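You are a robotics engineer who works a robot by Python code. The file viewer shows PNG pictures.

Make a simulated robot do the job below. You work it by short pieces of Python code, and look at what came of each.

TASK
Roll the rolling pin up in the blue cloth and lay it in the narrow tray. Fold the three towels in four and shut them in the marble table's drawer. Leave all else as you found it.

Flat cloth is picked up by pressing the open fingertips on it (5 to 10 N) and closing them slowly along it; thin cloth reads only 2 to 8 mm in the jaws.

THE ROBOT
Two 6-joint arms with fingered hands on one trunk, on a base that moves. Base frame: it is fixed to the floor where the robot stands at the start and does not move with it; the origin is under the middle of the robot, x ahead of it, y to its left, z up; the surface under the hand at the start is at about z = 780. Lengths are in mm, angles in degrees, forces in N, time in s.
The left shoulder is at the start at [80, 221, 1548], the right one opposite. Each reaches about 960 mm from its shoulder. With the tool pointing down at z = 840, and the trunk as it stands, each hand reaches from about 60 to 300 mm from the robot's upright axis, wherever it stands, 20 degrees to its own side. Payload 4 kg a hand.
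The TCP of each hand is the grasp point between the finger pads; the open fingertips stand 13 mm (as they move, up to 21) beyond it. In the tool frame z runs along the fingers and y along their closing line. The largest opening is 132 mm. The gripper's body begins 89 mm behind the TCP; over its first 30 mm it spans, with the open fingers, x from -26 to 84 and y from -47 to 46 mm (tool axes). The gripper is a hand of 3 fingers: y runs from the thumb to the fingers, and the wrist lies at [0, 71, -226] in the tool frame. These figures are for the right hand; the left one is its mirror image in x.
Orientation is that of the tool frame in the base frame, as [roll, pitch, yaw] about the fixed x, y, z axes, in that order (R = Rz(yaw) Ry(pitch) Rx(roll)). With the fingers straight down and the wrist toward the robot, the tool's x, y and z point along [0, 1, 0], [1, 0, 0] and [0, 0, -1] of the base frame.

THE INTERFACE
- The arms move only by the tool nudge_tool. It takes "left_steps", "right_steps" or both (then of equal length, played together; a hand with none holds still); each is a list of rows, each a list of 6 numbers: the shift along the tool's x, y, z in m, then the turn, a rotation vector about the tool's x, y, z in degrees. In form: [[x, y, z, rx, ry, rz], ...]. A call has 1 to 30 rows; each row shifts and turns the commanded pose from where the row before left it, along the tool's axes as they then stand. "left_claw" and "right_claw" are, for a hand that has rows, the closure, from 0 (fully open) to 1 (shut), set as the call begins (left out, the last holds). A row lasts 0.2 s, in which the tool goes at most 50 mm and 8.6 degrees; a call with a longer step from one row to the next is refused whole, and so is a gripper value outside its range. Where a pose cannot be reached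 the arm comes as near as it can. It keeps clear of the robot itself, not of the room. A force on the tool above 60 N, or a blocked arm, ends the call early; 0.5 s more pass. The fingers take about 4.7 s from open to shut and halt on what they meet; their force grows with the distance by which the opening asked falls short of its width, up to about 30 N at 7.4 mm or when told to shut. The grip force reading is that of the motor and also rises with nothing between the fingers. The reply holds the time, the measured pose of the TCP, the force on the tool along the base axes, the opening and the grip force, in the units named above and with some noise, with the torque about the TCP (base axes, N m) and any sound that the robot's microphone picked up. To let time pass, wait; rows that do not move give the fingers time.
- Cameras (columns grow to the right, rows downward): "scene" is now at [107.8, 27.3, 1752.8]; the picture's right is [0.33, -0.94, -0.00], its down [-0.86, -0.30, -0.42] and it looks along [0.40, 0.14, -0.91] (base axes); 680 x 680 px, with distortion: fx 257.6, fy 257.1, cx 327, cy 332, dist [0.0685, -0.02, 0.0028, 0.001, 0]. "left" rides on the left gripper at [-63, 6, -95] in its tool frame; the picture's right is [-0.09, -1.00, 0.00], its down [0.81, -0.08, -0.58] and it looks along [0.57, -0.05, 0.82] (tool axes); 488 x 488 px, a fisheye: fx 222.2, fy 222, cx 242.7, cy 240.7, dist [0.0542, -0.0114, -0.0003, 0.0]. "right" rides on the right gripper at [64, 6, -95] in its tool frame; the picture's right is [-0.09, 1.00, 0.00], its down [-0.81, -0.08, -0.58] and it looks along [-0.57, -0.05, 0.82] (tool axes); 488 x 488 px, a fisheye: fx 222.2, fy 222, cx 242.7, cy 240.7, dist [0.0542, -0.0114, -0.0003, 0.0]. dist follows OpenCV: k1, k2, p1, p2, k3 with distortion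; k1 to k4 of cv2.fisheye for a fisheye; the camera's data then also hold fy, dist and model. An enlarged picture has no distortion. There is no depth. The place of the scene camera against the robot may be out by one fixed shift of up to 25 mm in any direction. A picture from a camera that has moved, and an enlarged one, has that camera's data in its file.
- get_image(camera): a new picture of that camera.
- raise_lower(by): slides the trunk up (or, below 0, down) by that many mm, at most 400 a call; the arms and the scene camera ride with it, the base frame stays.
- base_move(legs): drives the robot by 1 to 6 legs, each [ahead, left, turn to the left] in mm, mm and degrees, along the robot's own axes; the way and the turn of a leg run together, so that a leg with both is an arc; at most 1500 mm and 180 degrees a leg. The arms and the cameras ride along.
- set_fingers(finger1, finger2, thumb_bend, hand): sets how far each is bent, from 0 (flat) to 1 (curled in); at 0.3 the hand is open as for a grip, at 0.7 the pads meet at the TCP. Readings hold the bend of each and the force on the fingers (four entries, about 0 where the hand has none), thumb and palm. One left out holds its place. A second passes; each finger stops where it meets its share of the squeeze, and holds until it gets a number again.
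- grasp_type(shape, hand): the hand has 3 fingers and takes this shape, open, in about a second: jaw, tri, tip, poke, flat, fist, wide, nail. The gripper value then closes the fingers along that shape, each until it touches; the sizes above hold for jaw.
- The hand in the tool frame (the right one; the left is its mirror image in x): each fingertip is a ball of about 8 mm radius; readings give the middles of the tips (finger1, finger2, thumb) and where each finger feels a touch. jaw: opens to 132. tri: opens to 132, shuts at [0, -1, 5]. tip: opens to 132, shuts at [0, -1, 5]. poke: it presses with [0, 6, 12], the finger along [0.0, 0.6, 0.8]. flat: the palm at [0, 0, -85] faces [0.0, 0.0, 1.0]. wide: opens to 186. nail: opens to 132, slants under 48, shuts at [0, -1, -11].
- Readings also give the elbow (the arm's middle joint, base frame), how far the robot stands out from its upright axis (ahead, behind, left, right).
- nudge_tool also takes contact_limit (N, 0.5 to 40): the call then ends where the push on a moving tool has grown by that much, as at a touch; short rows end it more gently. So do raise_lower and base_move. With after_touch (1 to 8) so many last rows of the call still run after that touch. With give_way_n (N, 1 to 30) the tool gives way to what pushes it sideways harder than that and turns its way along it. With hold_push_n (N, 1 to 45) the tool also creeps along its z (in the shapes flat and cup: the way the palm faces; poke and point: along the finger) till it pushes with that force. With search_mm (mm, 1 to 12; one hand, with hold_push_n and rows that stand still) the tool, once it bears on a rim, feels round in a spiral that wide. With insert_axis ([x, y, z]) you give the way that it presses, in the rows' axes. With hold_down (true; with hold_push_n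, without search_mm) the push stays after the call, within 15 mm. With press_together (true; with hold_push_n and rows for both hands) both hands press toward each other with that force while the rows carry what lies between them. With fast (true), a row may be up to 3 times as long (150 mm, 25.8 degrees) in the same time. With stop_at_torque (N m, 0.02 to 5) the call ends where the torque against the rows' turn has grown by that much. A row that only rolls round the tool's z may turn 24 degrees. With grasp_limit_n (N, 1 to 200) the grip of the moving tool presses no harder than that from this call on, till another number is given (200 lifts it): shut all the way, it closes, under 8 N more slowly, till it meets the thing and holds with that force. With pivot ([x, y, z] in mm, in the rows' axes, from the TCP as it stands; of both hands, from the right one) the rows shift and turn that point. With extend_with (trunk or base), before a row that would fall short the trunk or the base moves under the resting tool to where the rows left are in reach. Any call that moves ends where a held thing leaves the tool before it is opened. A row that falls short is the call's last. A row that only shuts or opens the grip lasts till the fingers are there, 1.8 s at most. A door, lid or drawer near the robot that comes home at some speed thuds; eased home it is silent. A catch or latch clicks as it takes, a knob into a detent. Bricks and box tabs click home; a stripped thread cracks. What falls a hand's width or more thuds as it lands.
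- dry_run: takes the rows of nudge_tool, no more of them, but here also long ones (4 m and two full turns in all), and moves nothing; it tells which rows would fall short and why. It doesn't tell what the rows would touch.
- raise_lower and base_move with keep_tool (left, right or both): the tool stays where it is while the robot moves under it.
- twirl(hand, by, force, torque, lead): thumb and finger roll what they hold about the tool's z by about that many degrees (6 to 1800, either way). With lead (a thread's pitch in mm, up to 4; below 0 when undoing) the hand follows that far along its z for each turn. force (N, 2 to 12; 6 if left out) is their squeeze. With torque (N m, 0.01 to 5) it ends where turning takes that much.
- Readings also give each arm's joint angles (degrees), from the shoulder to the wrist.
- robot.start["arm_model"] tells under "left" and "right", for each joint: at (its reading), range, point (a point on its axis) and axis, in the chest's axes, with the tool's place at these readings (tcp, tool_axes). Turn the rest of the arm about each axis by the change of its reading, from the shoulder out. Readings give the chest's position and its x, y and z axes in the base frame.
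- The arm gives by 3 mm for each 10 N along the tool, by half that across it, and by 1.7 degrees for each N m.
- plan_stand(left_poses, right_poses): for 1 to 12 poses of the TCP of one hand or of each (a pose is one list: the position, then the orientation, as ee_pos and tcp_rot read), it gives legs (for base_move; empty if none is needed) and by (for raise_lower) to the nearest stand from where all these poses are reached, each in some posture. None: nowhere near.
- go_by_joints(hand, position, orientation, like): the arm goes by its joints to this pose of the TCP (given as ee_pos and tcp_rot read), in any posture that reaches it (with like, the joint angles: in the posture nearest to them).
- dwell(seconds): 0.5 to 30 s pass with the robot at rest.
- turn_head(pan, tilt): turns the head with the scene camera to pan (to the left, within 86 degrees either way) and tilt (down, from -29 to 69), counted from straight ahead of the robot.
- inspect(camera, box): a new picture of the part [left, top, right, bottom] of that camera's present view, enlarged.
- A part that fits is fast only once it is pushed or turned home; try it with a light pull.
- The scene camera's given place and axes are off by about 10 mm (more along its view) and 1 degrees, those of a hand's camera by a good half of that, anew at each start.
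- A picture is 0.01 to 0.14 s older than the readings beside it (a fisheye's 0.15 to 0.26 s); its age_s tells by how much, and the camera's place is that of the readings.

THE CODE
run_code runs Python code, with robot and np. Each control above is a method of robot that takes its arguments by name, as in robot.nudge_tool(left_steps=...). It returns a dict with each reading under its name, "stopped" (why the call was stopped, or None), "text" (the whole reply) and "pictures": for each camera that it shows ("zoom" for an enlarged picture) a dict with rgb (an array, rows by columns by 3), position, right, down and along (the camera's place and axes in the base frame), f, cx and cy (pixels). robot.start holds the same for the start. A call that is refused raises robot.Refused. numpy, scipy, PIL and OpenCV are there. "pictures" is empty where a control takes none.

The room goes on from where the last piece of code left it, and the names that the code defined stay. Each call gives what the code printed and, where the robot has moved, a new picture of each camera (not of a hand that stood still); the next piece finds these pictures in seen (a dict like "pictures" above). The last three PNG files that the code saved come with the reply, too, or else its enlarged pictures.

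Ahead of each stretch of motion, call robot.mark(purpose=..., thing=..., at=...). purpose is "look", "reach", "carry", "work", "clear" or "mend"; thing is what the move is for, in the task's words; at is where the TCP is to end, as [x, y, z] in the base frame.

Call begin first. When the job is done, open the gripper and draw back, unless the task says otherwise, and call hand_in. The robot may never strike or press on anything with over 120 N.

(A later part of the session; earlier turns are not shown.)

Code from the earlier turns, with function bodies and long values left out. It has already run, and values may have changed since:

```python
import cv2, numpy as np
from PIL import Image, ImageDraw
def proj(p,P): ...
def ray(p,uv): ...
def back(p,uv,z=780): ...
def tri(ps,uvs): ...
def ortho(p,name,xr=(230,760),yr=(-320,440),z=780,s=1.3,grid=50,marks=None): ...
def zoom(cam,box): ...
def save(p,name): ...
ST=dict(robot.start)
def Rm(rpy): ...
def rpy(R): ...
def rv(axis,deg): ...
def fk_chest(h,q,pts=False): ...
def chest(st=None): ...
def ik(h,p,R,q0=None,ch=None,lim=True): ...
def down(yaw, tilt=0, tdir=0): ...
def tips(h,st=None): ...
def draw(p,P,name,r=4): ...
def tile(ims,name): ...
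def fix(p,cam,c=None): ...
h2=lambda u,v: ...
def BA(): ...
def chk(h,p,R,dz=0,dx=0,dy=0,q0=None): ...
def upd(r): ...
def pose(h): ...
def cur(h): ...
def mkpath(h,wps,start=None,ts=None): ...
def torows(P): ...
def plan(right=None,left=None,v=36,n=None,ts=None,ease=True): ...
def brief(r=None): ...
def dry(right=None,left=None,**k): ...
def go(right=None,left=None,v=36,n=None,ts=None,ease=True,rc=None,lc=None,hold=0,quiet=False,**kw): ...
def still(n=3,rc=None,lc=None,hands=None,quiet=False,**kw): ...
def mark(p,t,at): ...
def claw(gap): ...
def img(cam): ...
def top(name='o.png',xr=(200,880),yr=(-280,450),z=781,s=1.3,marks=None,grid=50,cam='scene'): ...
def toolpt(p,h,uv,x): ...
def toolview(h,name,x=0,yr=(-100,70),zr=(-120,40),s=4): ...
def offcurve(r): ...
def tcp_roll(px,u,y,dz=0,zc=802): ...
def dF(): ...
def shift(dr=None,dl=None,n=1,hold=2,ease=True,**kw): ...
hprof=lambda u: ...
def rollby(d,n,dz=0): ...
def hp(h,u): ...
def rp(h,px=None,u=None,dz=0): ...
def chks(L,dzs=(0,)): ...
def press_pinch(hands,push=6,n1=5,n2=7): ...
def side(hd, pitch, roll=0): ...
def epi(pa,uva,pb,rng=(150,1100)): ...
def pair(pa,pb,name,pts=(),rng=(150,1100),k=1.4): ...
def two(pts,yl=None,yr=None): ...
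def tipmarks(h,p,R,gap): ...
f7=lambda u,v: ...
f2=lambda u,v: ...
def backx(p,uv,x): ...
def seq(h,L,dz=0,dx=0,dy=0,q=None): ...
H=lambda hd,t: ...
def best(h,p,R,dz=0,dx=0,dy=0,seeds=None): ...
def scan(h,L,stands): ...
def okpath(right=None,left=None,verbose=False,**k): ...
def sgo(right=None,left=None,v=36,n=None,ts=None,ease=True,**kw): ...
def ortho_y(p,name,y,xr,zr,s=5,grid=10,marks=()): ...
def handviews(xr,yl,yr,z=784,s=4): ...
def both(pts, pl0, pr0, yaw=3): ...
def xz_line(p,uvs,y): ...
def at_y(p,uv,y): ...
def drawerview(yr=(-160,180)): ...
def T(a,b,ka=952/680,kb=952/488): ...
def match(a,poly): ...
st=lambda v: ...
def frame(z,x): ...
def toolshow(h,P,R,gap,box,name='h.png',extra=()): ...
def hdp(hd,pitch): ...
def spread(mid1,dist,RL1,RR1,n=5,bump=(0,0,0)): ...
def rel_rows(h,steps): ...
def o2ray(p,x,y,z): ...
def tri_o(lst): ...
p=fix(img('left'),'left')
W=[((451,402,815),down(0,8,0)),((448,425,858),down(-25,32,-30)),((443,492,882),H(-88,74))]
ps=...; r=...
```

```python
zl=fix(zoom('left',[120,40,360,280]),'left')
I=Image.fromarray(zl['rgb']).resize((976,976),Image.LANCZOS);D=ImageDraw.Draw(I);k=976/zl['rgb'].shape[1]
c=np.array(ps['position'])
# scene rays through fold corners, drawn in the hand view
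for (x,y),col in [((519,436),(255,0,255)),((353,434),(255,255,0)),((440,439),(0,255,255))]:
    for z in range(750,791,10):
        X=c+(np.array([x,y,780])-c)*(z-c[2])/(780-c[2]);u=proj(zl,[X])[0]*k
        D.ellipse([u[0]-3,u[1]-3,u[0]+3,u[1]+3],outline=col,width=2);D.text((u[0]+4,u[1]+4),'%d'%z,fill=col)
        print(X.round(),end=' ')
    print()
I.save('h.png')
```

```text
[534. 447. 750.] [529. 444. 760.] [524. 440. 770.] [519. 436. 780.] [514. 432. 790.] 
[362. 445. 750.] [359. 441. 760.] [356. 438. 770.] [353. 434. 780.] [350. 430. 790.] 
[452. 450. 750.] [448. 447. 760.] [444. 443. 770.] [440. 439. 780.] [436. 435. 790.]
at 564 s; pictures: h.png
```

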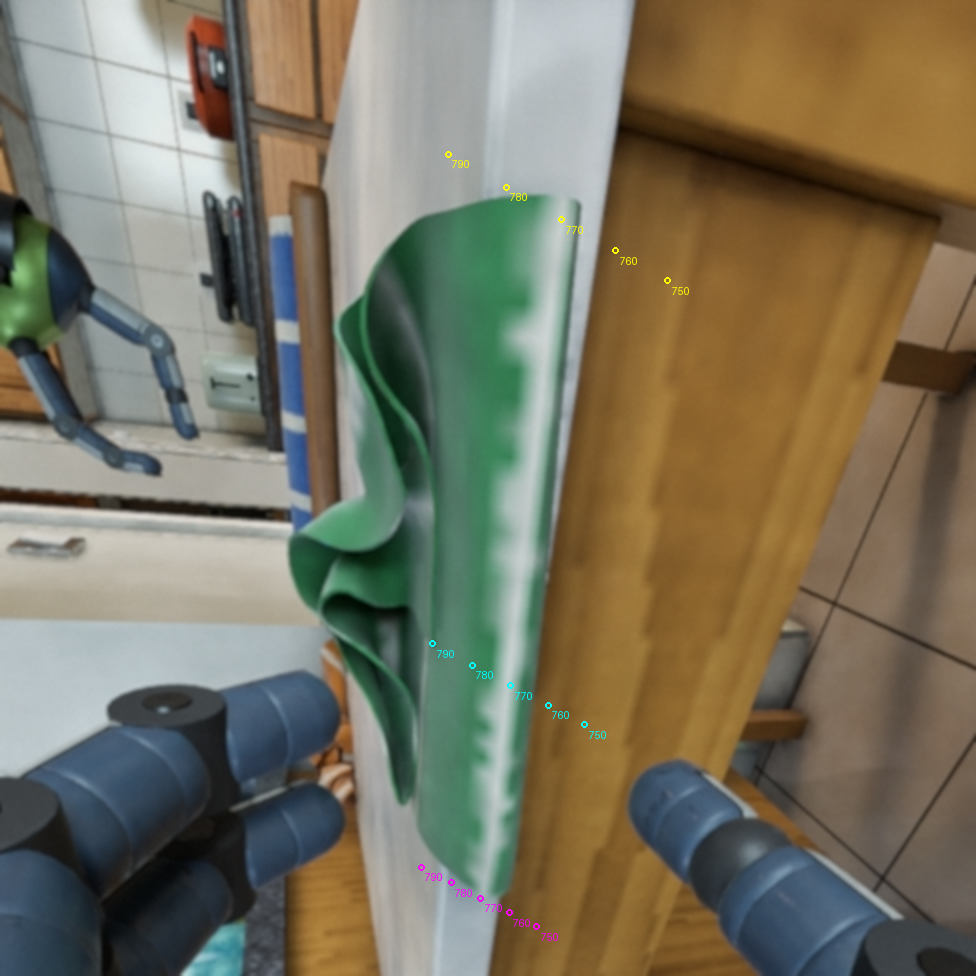

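```python
mark('reach','green towel',[441,430,780])
r=sgo(left=[((442,460,781),H(-88,74)),((441,431,780),H(-88,74))],v=16,lc=claw(40))
print(tips('left'))
r=still(8,lc=1.0,grasp_limit_n=14);print(tips('left'),ST['left_fingertips'],ST['left_finger forces'])
zl=fix(zoom('left',[130,90,350,310]),'left');Image.fromarray(zl['rgb']).resize((976,976),Image.LANCZOS).save('zl.png')
top('o.png',xr=(320,560),yr=(290,530),z=785,s=3.8,grid=20)
```

```text
R [450.1, -69.4, 925.8] [130.3, 0.0, 100.2] F [0.5, -1.9, 2.9] gap 26.2 ff 0.0 q [-5, -17, 128, 1, -100, -5]
L [440.3, 430.9, 780.1] [106.2, -0.2, 1.8] F [0.7, 0.9, 1.3] gap 38.8 ff 0.0 q [40, 21, 47, 26, -90, -133]
t 565.6 base [-11.5, 107.1, -0.4] chest z 1412.4 ["left joints allow a turn about the tool's z of: [40.0, -30.0]"]
[[428.7 416.8 805.1]
 [452.6 417.3 804.9]
 [440.6 433.9 750.2]]
R [449.9, -69.4, 925.8] [130.3, 0.0, 100.2] F [0.3, -1.8, 2.8] gap 26.2 ff 0.0 q [-5, -17, 128, 1, -100, -5]
L [440.4, 431.8, 781.3] [106.0, -0.1, 1.8] F [0.4, 1.9, 5.2] gap 0.0 ff 14.3 q [40, 21, 47, 26, -90, -133]
t 568.9 base [-11.5, 107.1, -0.4] chest z 1412.4 ["left joints allow a turn about the tool's z of: [40.0, -30.0]"]
[[428.4 421.9 788. ]
 [452.7 425.  786. ]
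 [440.  428.5 773.5]] [[-12.3, 9.1, 7.3], [12.1, 6.5, 5.6], [-0.5, -6.6, 5.3]] [0.1, 0.0, 0.0, 0.0, 0.0, 0.0]
at 569 s; pictures: scene, left, zl.png, o.png
```

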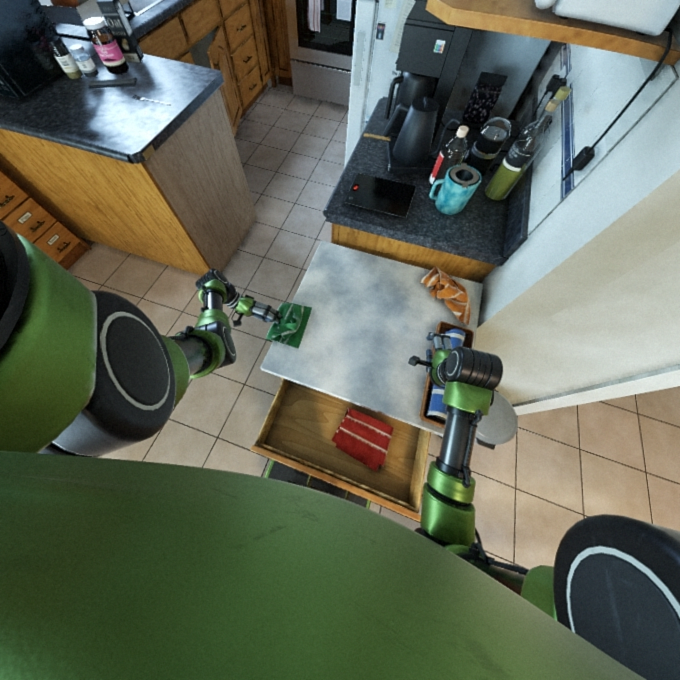

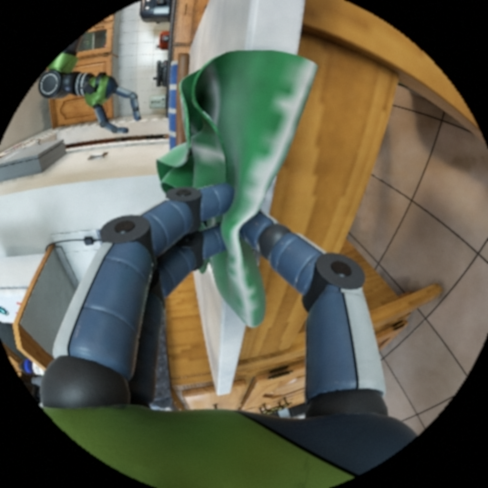

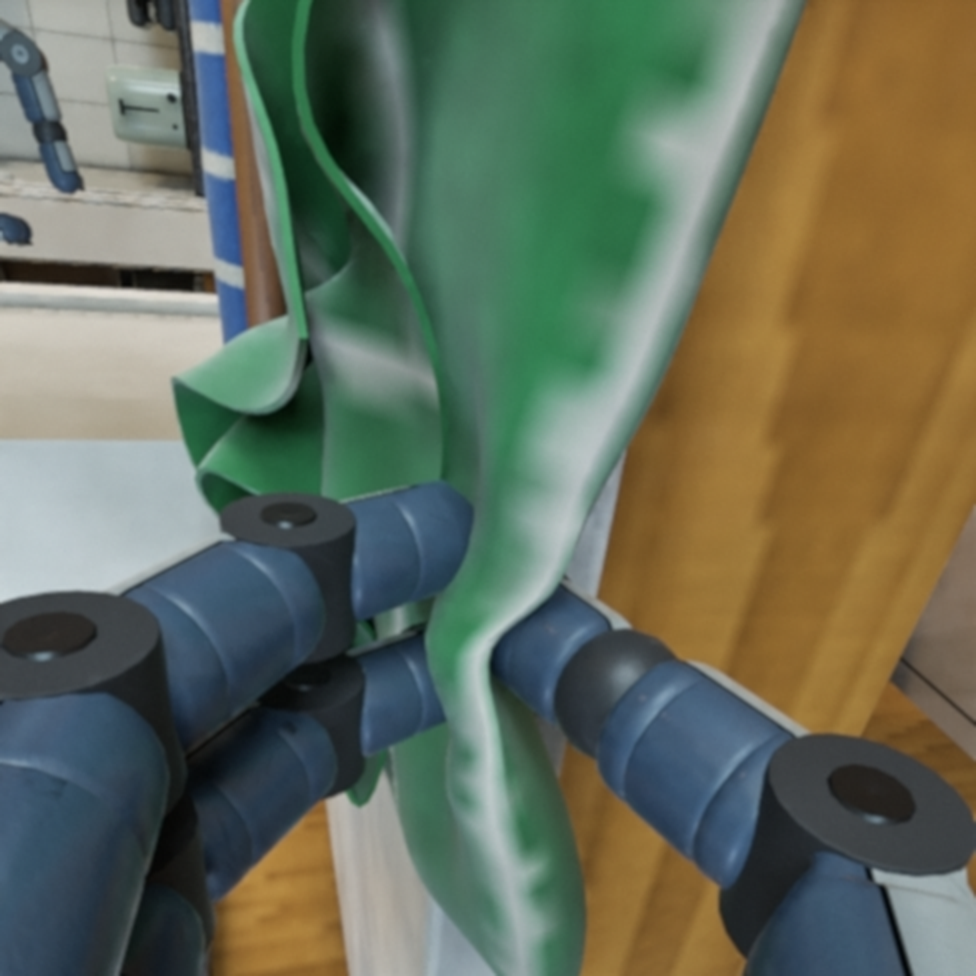

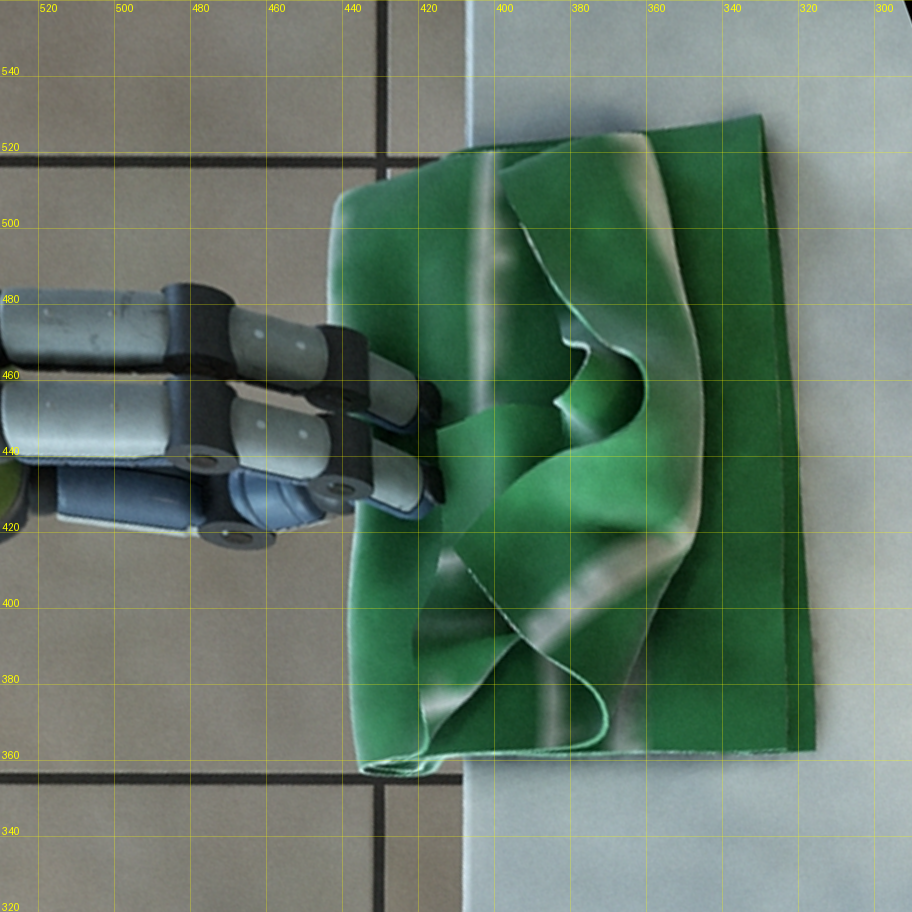

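```python
mark('carry','green towel',[430,320,960])
W=[((440,424,815),H(-88,68)),((438,385,880),H(-88,56)),((430,330,960),H(-88,44))]
r=sgo(left=W,v=24,hold=3)
print(tips('left'),ST['left_fingertips'])
ps=fix(img('scene'),'scene');u=proj(ps,[pose('left')[0]+[0,0,-50]])[0]
z1=zoom('scene',[int(u[0]-55),int(u[1]-55),int(u[0]+55),int(u[1]+55)]);Image.fromarray(z1['rgb']).resize((950,950),Image.LANCZOS).save('z.png')
```

```text
11 rows: left hand would fall short: row 10, 11 (row 10: joint 5 at its end (1 is at the shoulder); short by 19.0 mm and 2.0 degrees; the last pose is in reach with the trunk moved by 50.0 mm; with extend_with the robot looks for a place from which the rows are in reach)
left fingertips at the last pose, as now bent (base frame): [[418.0, 317.0, 960.0], [442.0, 320.0, 959.0], [430.0, 330.0, 950.0]]
NOT RUN
[[428.4 421.9 788. ]
 [452.7 425.  786. ]
 [440.  428.5 773.5]] [[-12.3, 9.1, 7.3], [12.1, 6.5, 5.6], [-0.5, -6.6, 5.3]]
at 569 s; pictures: scene, z.png
```

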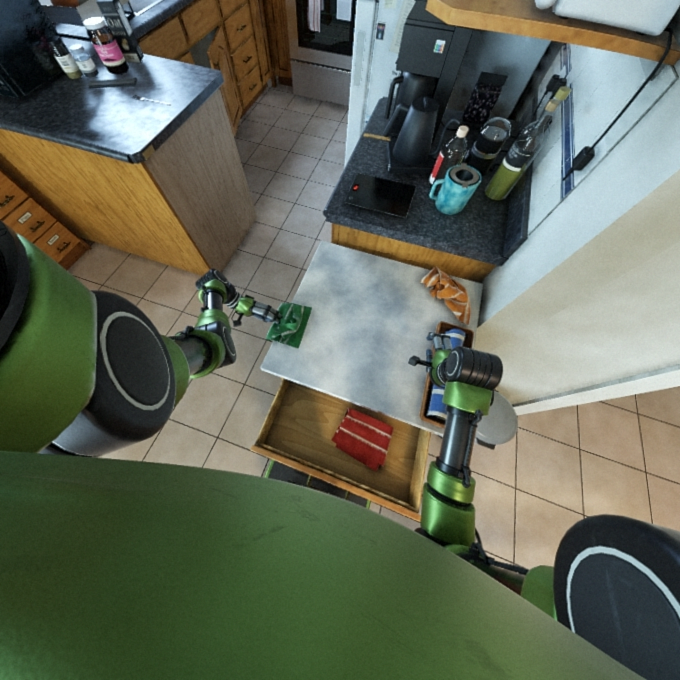

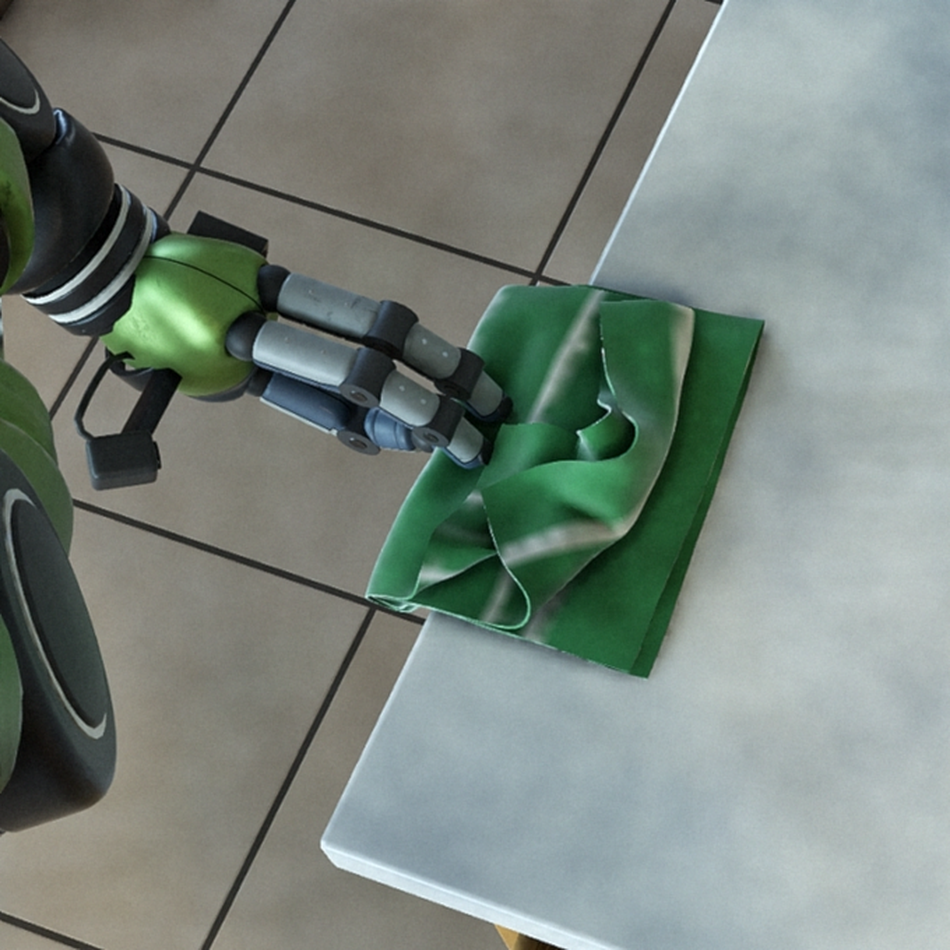

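```python
W=[((440,424,815),H(-88,68)),((438,385,868),H(-88,57)),((434,345,900),H(-88,46))]
r=sgo(left=W,v=24)
if r:
    r=upd(robot.raise_lower(by=110));brief(r)
    print(tips('left'),ST['left_fingertips'])
    ps=fix(img('scene'),'scene');u=proj(ps,[pose('left')[0]+[0,0,-50]])[0]
    z1=zoom('scene',[int(u[0]-55),int(u[1]-55),int(u[0]+55),int(u[1]+55)]);Image.fromarray(z1['rgb']).resize((950,950),Image.LANCZOS).save('z.png')
```

```text
R [450.1, -69.8, 925.7] [130.3, 0.0, 100.1] F [0.5, -1.8, 2.5] gap 26.2 ff 0.0 q [-5, -17, 128, 1, -100, -5]
L [434.0, 343.1, 898.4] [134.1, -0.2, 2.2] F [0.3, 0.5, 0.8] gap 0.0 ff 14.0 q [20, 1, 107, 6, -109, -105]
t 571.2 base [-11.5, 107.1, -0.4] chest z 1412.4 ["left joints allow a turn about the tool's z of: [70.0, -10.0]"]
R [450.1, -70.1, 1034.7] [130.2, 0.0, 100.2] F [0.6, -1.8, 2.3] gap 26.2 ff 0.0 q [-5, -17, 127, 1, -100, -5]
L [434.2, 343.0, 1007.7] [134.0, -0.2, 2.3] F [-0.2, 0.4, 0.6] gap 0.0 ff 13.8 q [20, 1, 107, 6, -109, -105]
t 573.2 base [-11.5, 107.1, -0.4] chest z 1522.5 []
[[ 422.5  334.1 1008.3]
 [ 446.6  334.9 1008.5]
 [ 434.9  344.9 1000.3]] [[-12.0, 6.3, 5.6], [12.1, 6.5, 5.6], [0.7, -6.6, 3.8]]
at 574 s; pictures: scene, right, left, z.png
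```

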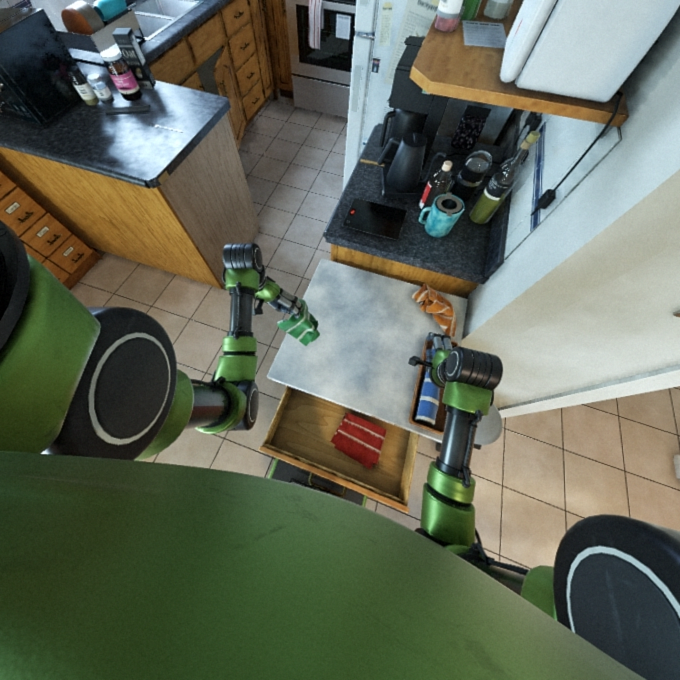

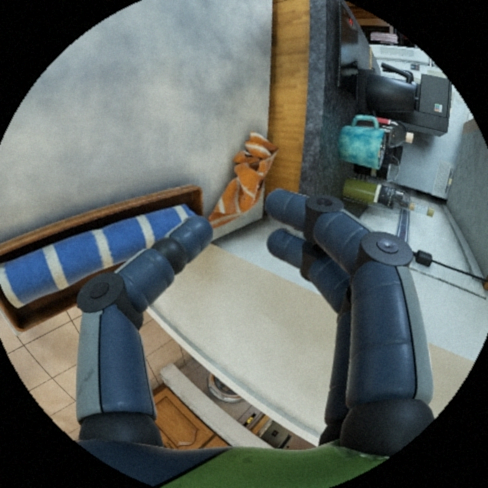

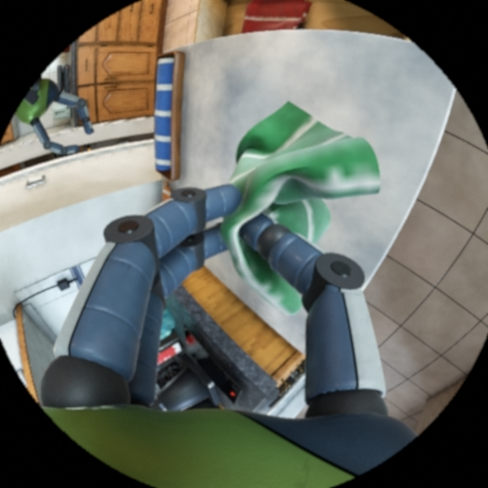

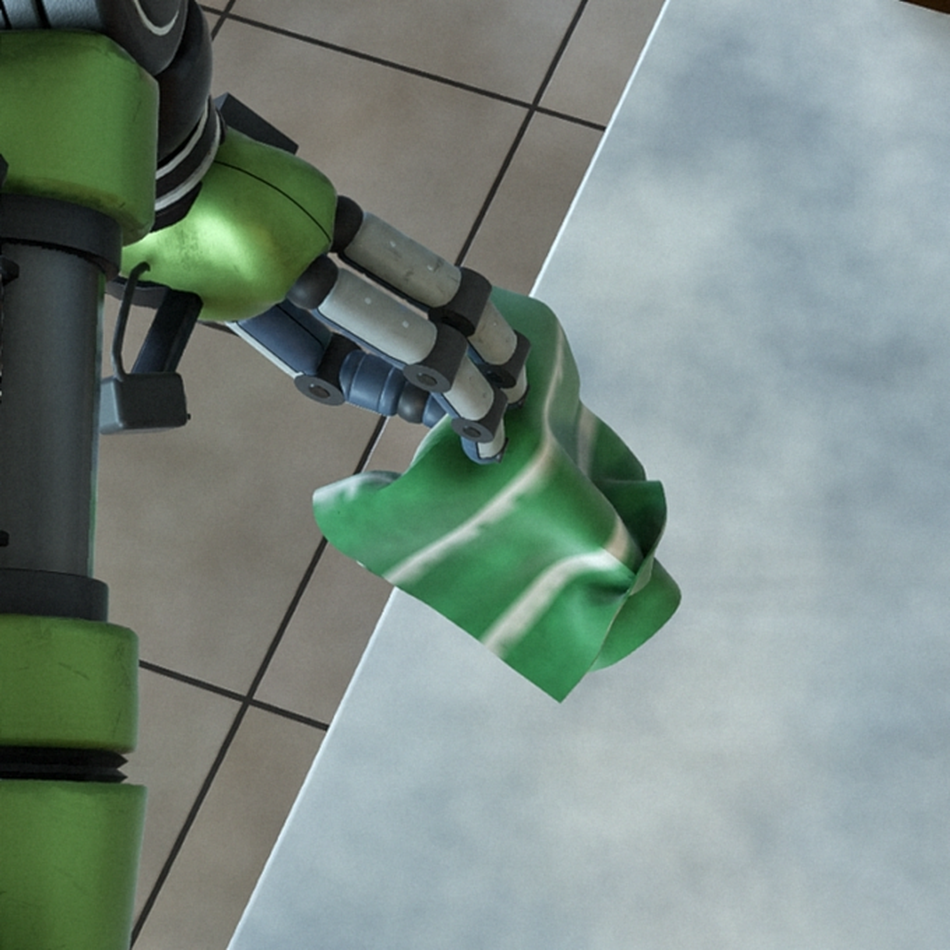

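```python
zl=fix(zoom('left',[195,85,425,315]),'left');Image.fromarray(zl['rgb']).resize((976,976),Image.LANCZOS).save('zl.png')
z1=fix(z1,'scene');PLh=fix(img('left'),'left')
def TT(a,b):
    return tri([z1,PLh],[np.array(a)*z1['rgb'].shape[1]/950,np.array(b)])
print('near fold corner',TT((315,495),(379,188)))
print('near end corner top ply',TT((560,701),(290,101)))
print('far fold corner',TT((495,290),(296,314)))
```

```text
near fold corner (array([399.7, 394.8, 970.4]), [0.9, 0.9])
near end corner top ply (array([373.4, 291.2, 907.8]), [2.0, 2.0])
far fold corner (array([520.1, 374.9, 954.8]), [6.2, 6.2])
at 574 s; pictures: zl.png
```

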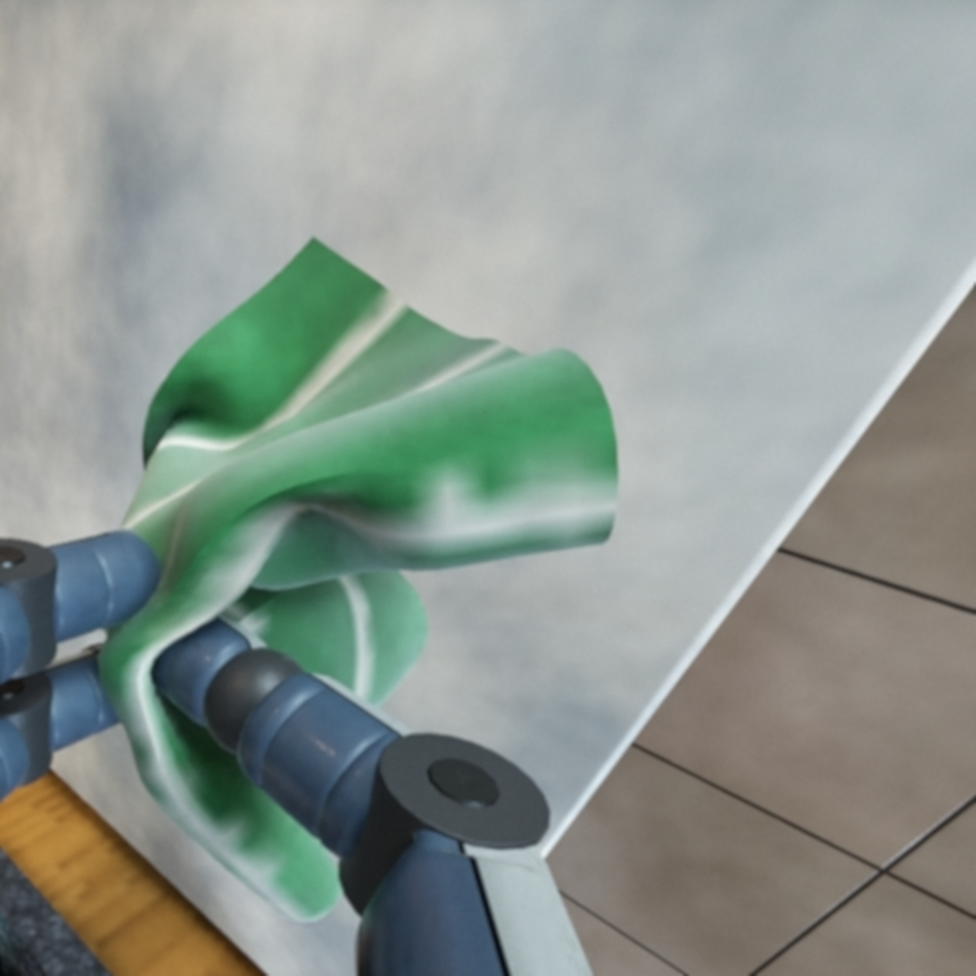

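```python
top('o.png',xr=(0,300),yr=(-190,360),z=655,s=2.6,grid=25)
```

```text
at 574 s; pictures: o.png
```

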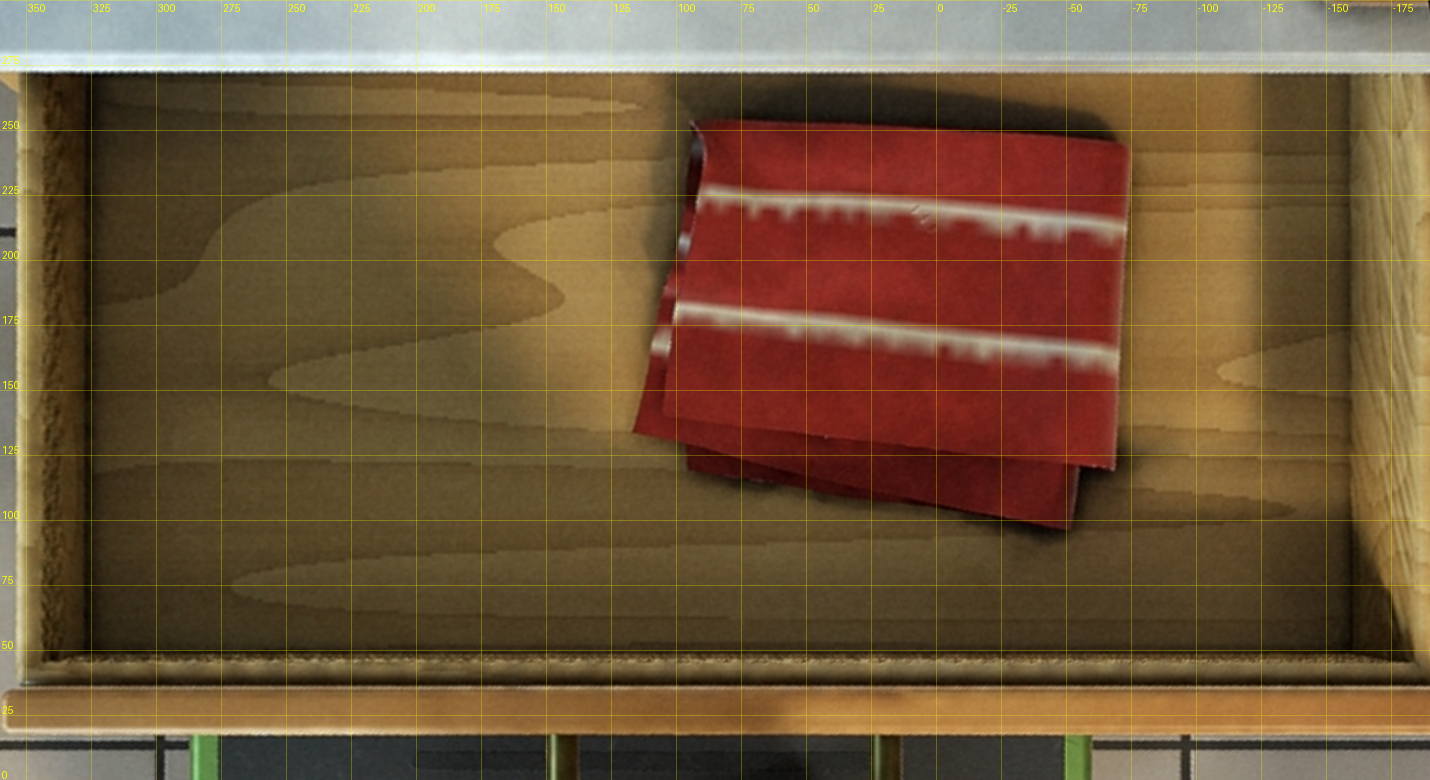

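```python
ENV=np.array([(0,-14,10),(0,-40,-22),(0,-58,-48),(0,-47,-89),(0,-47,-119),(0,-47,-138),(0,-45,-200),(0,46,-89),(0,58,-48),(0,14,12)],float)
def clr(p,R,op=0):
    E=ENV.copy();E[:2,1]-=op/2;E[2,1]-=op/3
    E=np.concatenate([np.linspace(E[i],E[i+1],8) for i in range(6)])
    X=np.array(p)+E@R.T
    d=np.where(X[:,2]<745,326-X[:,1],np.hypot(np.maximum(326-X[:,1],0),X[:,2]-745))
    return round(d.min(),1),round(X[:,2].min()-650,1)
SW=[(70,805,46),(105,770,46),(148,736,44),(190,703,36),(218,683,27),(234,673,19)]
for y,z,t in SW: print(y,z,t,clr((160,y,z),H(-90,t)),clr((160,y,z),H(-90,t),26))
L={'s':((165,150,950),H(-90,46))}
L.update({str(i):((160,y,z),H(-90,t)) for i,(y,z,t) in enumerate(SW)})
scan('left',L,[(0,-130,0),(0,-170,0),(20,-150,0)])
```

```text
70 805 46 (np.float64(174.1), np.float64(138.0)) (np.float64(174.1), np.float64(128.6))
105 770 46 (np.float64(124.6), np.float64(103.0)) (np.float64(124.6), np.float64(93.6))
148 736 44 (np.float64(74.8), np.float64(69.1)) (np.float64(74.8), np.float64(60.1))
190 703 36 (np.float64(38.3), np.float64(36.7)) (np.float64(38.3), np.float64(29.0))
218 683 27 (np.float64(21.2), np.float64(17.7)) (np.float64(21.2), np.float64(11.8))
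234 673 19 (np.float64(16.6), np.float64(9.0)) (np.float64(13.3), np.float64(4.8))
stand dz,dx,dy (0, -130, 0)
   s      [-15. -22. 118.   6. -94. -74.] 0
   0      [-33. -13.  86.   5. -70. -59.] 0
   1      [-26. -13.  80.   6. -64. -67.] 0
   2      [-18. -12.  73.   4. -59. -74.] 0
   3      [-15. -11.  67.  -4. -58. -72.] 0
   4      [-17.  -9.  63. -14. -59. -65.] 0
   5      [-21.  -7.  60. -22. -63. -57.] 0
stand dz,dx,dy (0, -170, 0)
   s      [-13. -16. 113.   6. -96. -76.] 0
   0      [-28.  -8.  82.   6. -71. -63.] 0
   1      [-22.  -8.  75.   6. -65. -70.] 0
   2      [-15.  -7.  68.   5. -60. -77.] 0
   3      [-13.  -5.  62.  -5. -58. -74.] 0
   4      [-15.  -3.  57. -15. -59. -67.] 0
   5      [-18.  -1.  54. -23. -61. -59.] 0
stand dz,dx,dy (20, -150, 0)
   s      [-14. -19. 112.   6. -92. -75.] 0
   0      [-30.  -9.  79.   6. -67. -62.] 0
   1      [-24.  -9.  72.   6. -61. -69.] 0
   2      [-17.  -7.  64.   5. -56. -76.] 0
   3      [-14.  -5.  57.  -5. -53. -73.] 0
   4      [-16.  -3.  53. -15. -54. -64.] 0
   5      [-19.  -1.  49. -24. -57. -56.] 0
at 574 s; pictures: none, as the robot has not moved
```

```python
mark('carry','green towel',[160,234,673])
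r=upd(robot.base_move(legs=[[-130,0,0]]));brief(r)
W=[((205,215,965),H(-90,46)),((162,95,905),H(-90,46)),((158,66,840),H(-90,46)),((158,80,795),H(-90,46))]
r=sgo(left=W,v=30)
ps=fix(img('scene'),'scene');u=proj(ps,[pose('left')[0]+[0,-20,-60]])[0]
z1=fix(zoom('scene',[int(u[0]-55),int(u[1]-55),int(u[0]+55),int(u[1]+55)]),'scene');Image.fromarray(z1['rgb']).resize((950,950),Image.LANCZOS).save('z.png')
```

```text
R [325.9, -70.3, 1035.0] [130.3, 0.0, 100.0] F [0.4, -2.2, 2.7] gap 26.2 ff 0.1 q [-5, -17, 128, 1, -100, -5]
L [310.6, 343.1, 1008.1] [134.0, -0.1, 2.1] F [0.2, 0.3, 0.8] gap 0.0 ff 13.7 q [20, 1, 107, 6, -109, -105]
t 575.8 base [-137.9, 109.1, -0.4] chest z 1522.3 []
R [324.1, -70.7, 1035.7] [130.2, 0.0, 100.0] F [0.8, -2.0, 2.6] gap 26.2 ff 0.0 q [-5, -17, 128, 1, -100, -5]
L [157.3, 79.4, 795.7] [134.1, -0.1, 0.0] F [0.4, 0.0, 1.0] gap 0.0 ff 13.7 q [-32, -15, 86, 5, -68, -59]
t 580.2 base [-138.0, 109.1, -0.4] chest z 1522.3 ["left joints allow a turn about the tool's z of: [70.0, -260.0]"]
at 581 s; pictures: scene, right, left, z.png
```

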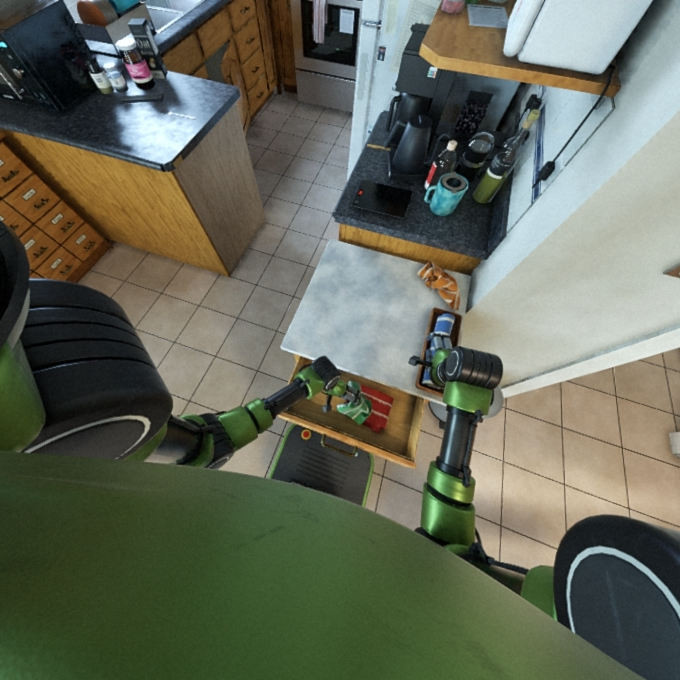

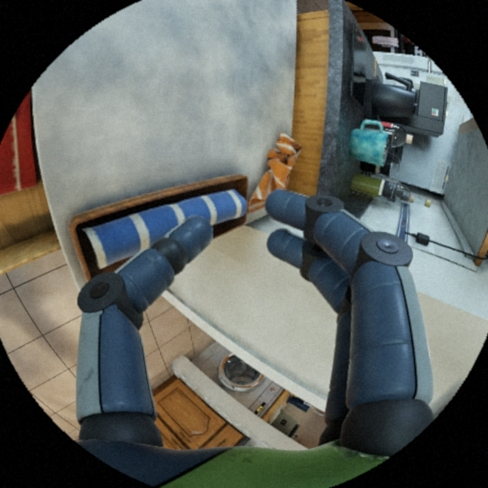

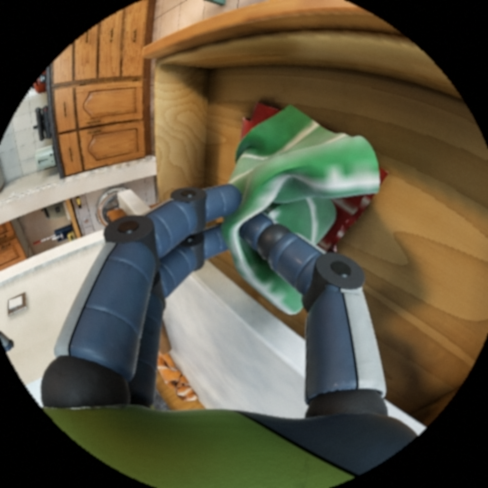

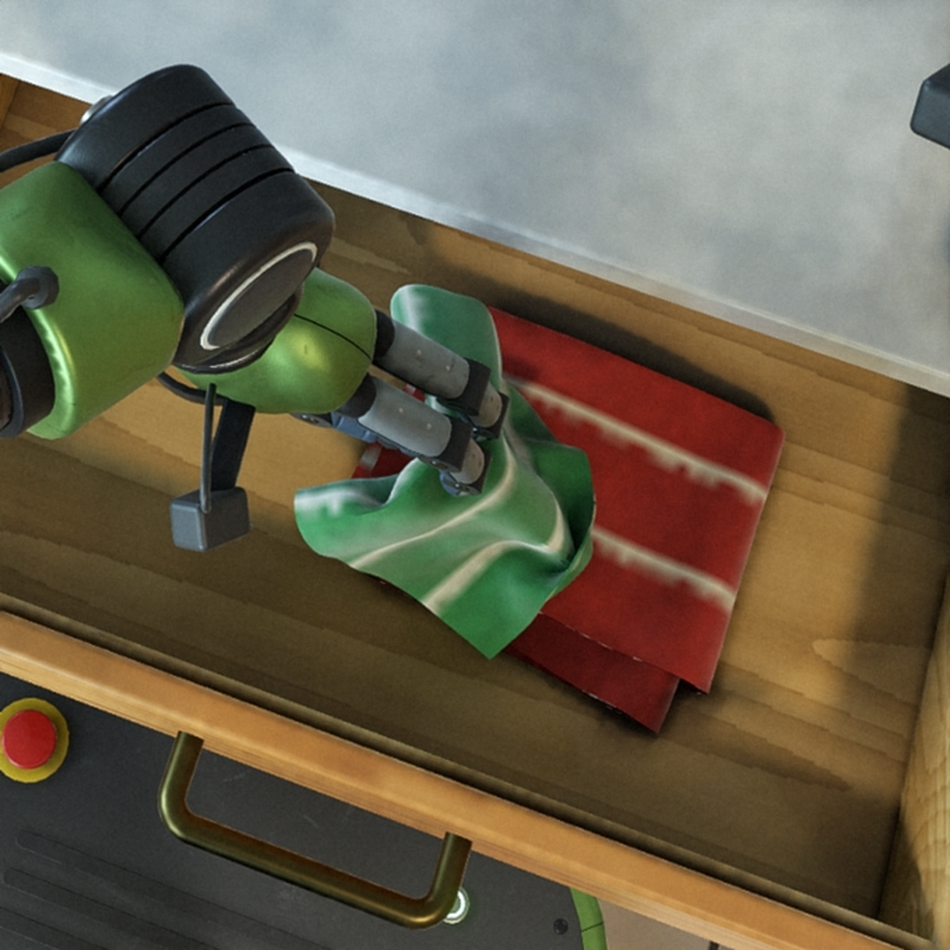

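```python
W=[((158,108,770),H(-90,46)),((158,150,738),H(-90,44)),((158,192,706),H(-90,37))]
r=sgo(left=W,v=14)
def lookd(off=(0,-50,-30),w=55):
    global ps,z1
    ps=fix(img('scene'),'scene');u=proj(ps,[pose('left')[0]+off])[0]
    z1=fix(zoom('scene',[int(u[0]-w),int(u[1]-w),int(u[0]+w),int(u[1]+w)]),'scene');Image.fromarray(z1['rgb']).resize((950,950),Image.LANCZOS).save('z.png')
    Image.fromarray(img('left')['rgb']).resize((950,950),Image.LANCZOS).save('h.png')
lookd()
```

```text
R [324.1, -70.6, 1035.7] [130.2, 0.0, 100.0] F [0.7, -2.0, 2.4] gap 26.2 ff 0.0 q [-5, -17, 128, 1, -100, -5]
L [158.3, 192.3, 706.1] [143.1, -0.1, 0.0] F [0.0, -0.5, 1.0] gap 0.0 ff 13.8 q [-15, -12, 69, -4, -58, -73]
t 584.3 base [-138.0, 109.1, -0.4] chest z 1522.3 ["left joints allow a turn about the tool's z of: [50.0, -280.0]"]
at 584 s; pictures: scene, left, z.png, h.png
```

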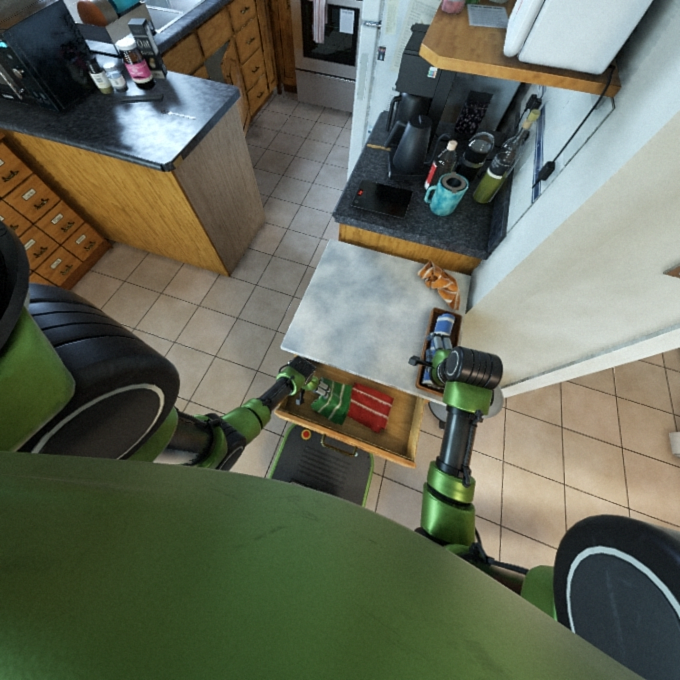

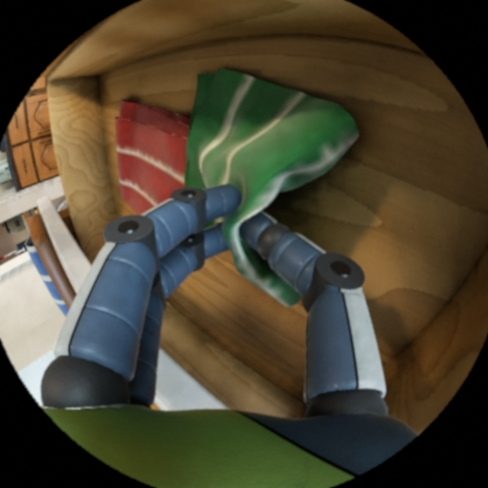

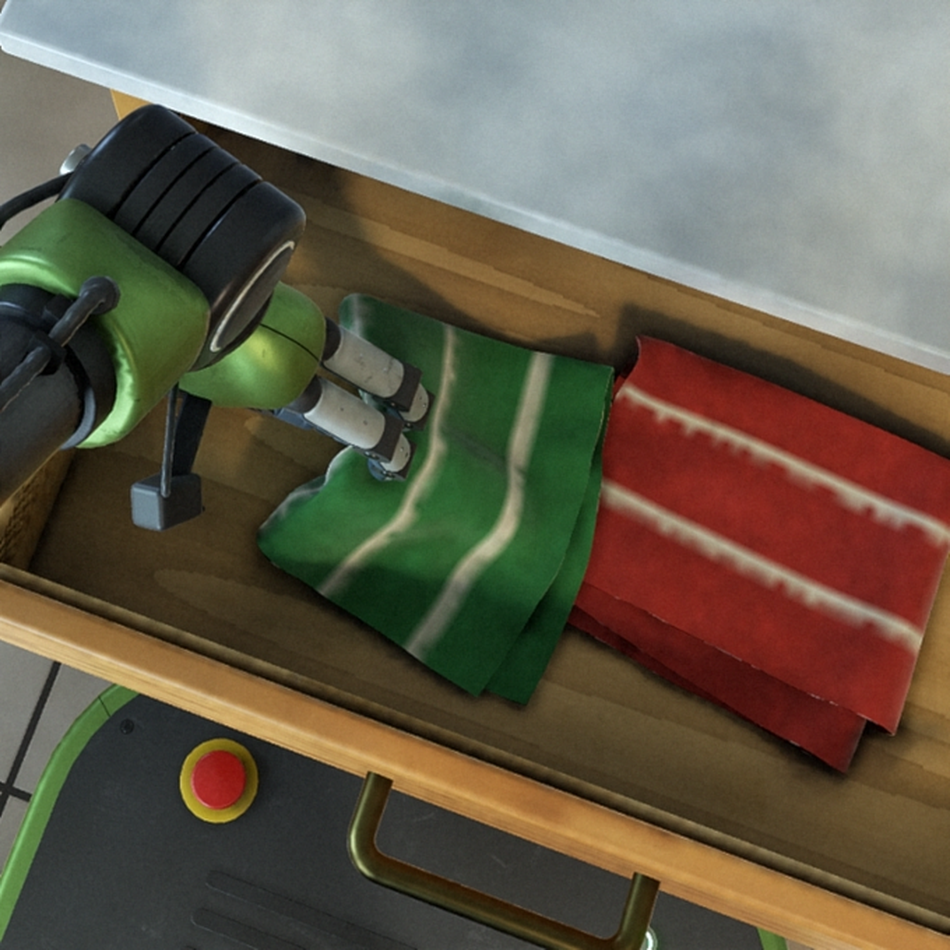

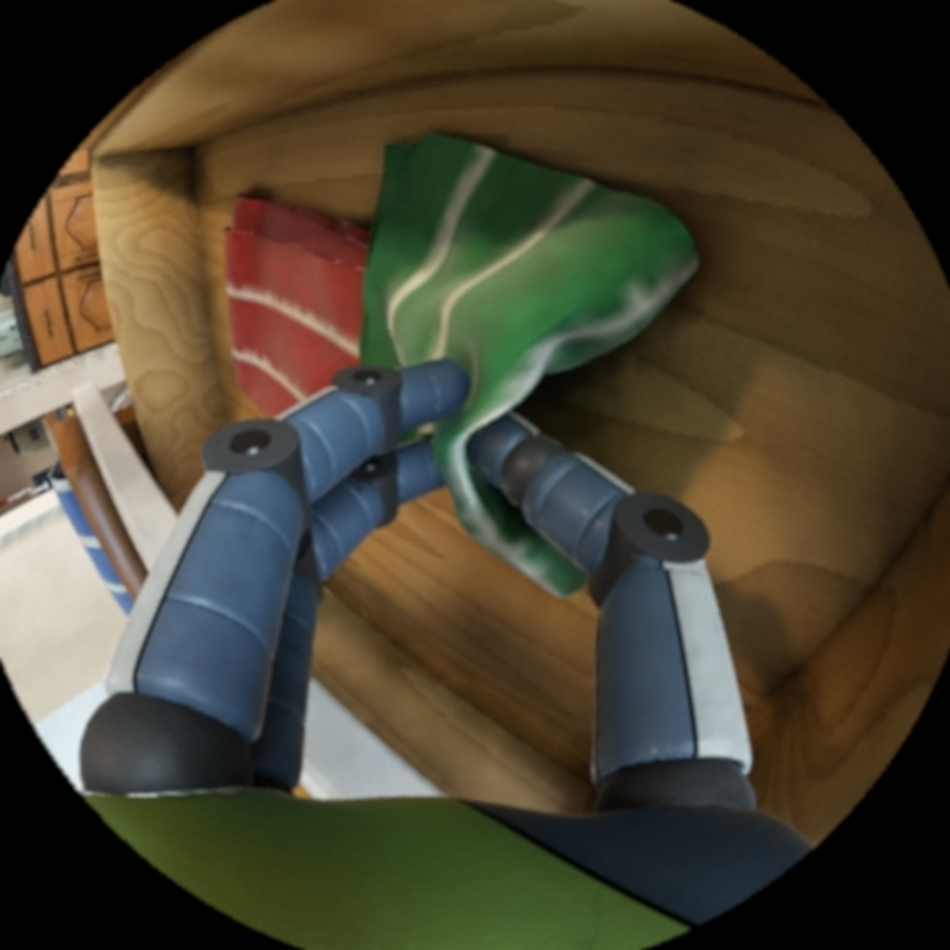

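```python
print(clr((160,228,677),H(-90,24),26),clr((160,236,700),H(-90,24),26))
r=sgo(left=[((159,214,689),H(-90,30)),((160,228,677),H(-90,24))],v=10)
mark('clear','green towel',[165,235,800])
r=still(5,lc=claw(28));print(tips('left'))
lookd(off=(0,-50,-10))
```

```text
(np.float64(14.9), np.float64(6.9)) (np.float64(9.6), np.float64(29.9))
R [324.2, -70.7, 1035.6] [130.3, 0.0, 100.0] F [0.9, -2.0, 2.6] gap 26.2 ff 0.0 q [-5, -17, 128, 1, -100, -5]
L [159.8, 227.8, 676.3] [156.1, 0.1, -0.1] F [-0.1, 0.7, 0.7] gap 0.0 ff 14.0 q [-18, -9, 62, -18, -60, -62]
t 586.8 base [-138.0, 109.1, -0.4] chest z 1522.3 ["left joints allow a turn about the tool's z of: [60.0, -270.0]"]
R [324.1, -70.7, 1035.7] [130.3, 0.0, 100.0] F [0.7, -2.6, 2.4] gap 26.2 ff 0.0 q [-5, -17, 128, 1, -100, -5]
L [159.6, 227.9, 676.3] [156.1, 0.2, -0.2] F [0.1, 0.7, 0.6] gap 27.6 ff 0.2 q [-18, -9, 62, -18, -60, -62]
t 588.6 base [-138.0, 109.1, -0.4] chest z 1522.3 ["left joints allow a turn about the tool's z of: [60.0, -270.0]"]
[[147.4 205.1 680.2]
 [171.8 205.8 680.6]
 [159.9 248.2 662.4]]
at 589 s; pictures: scene, left, z.png, h.png
```

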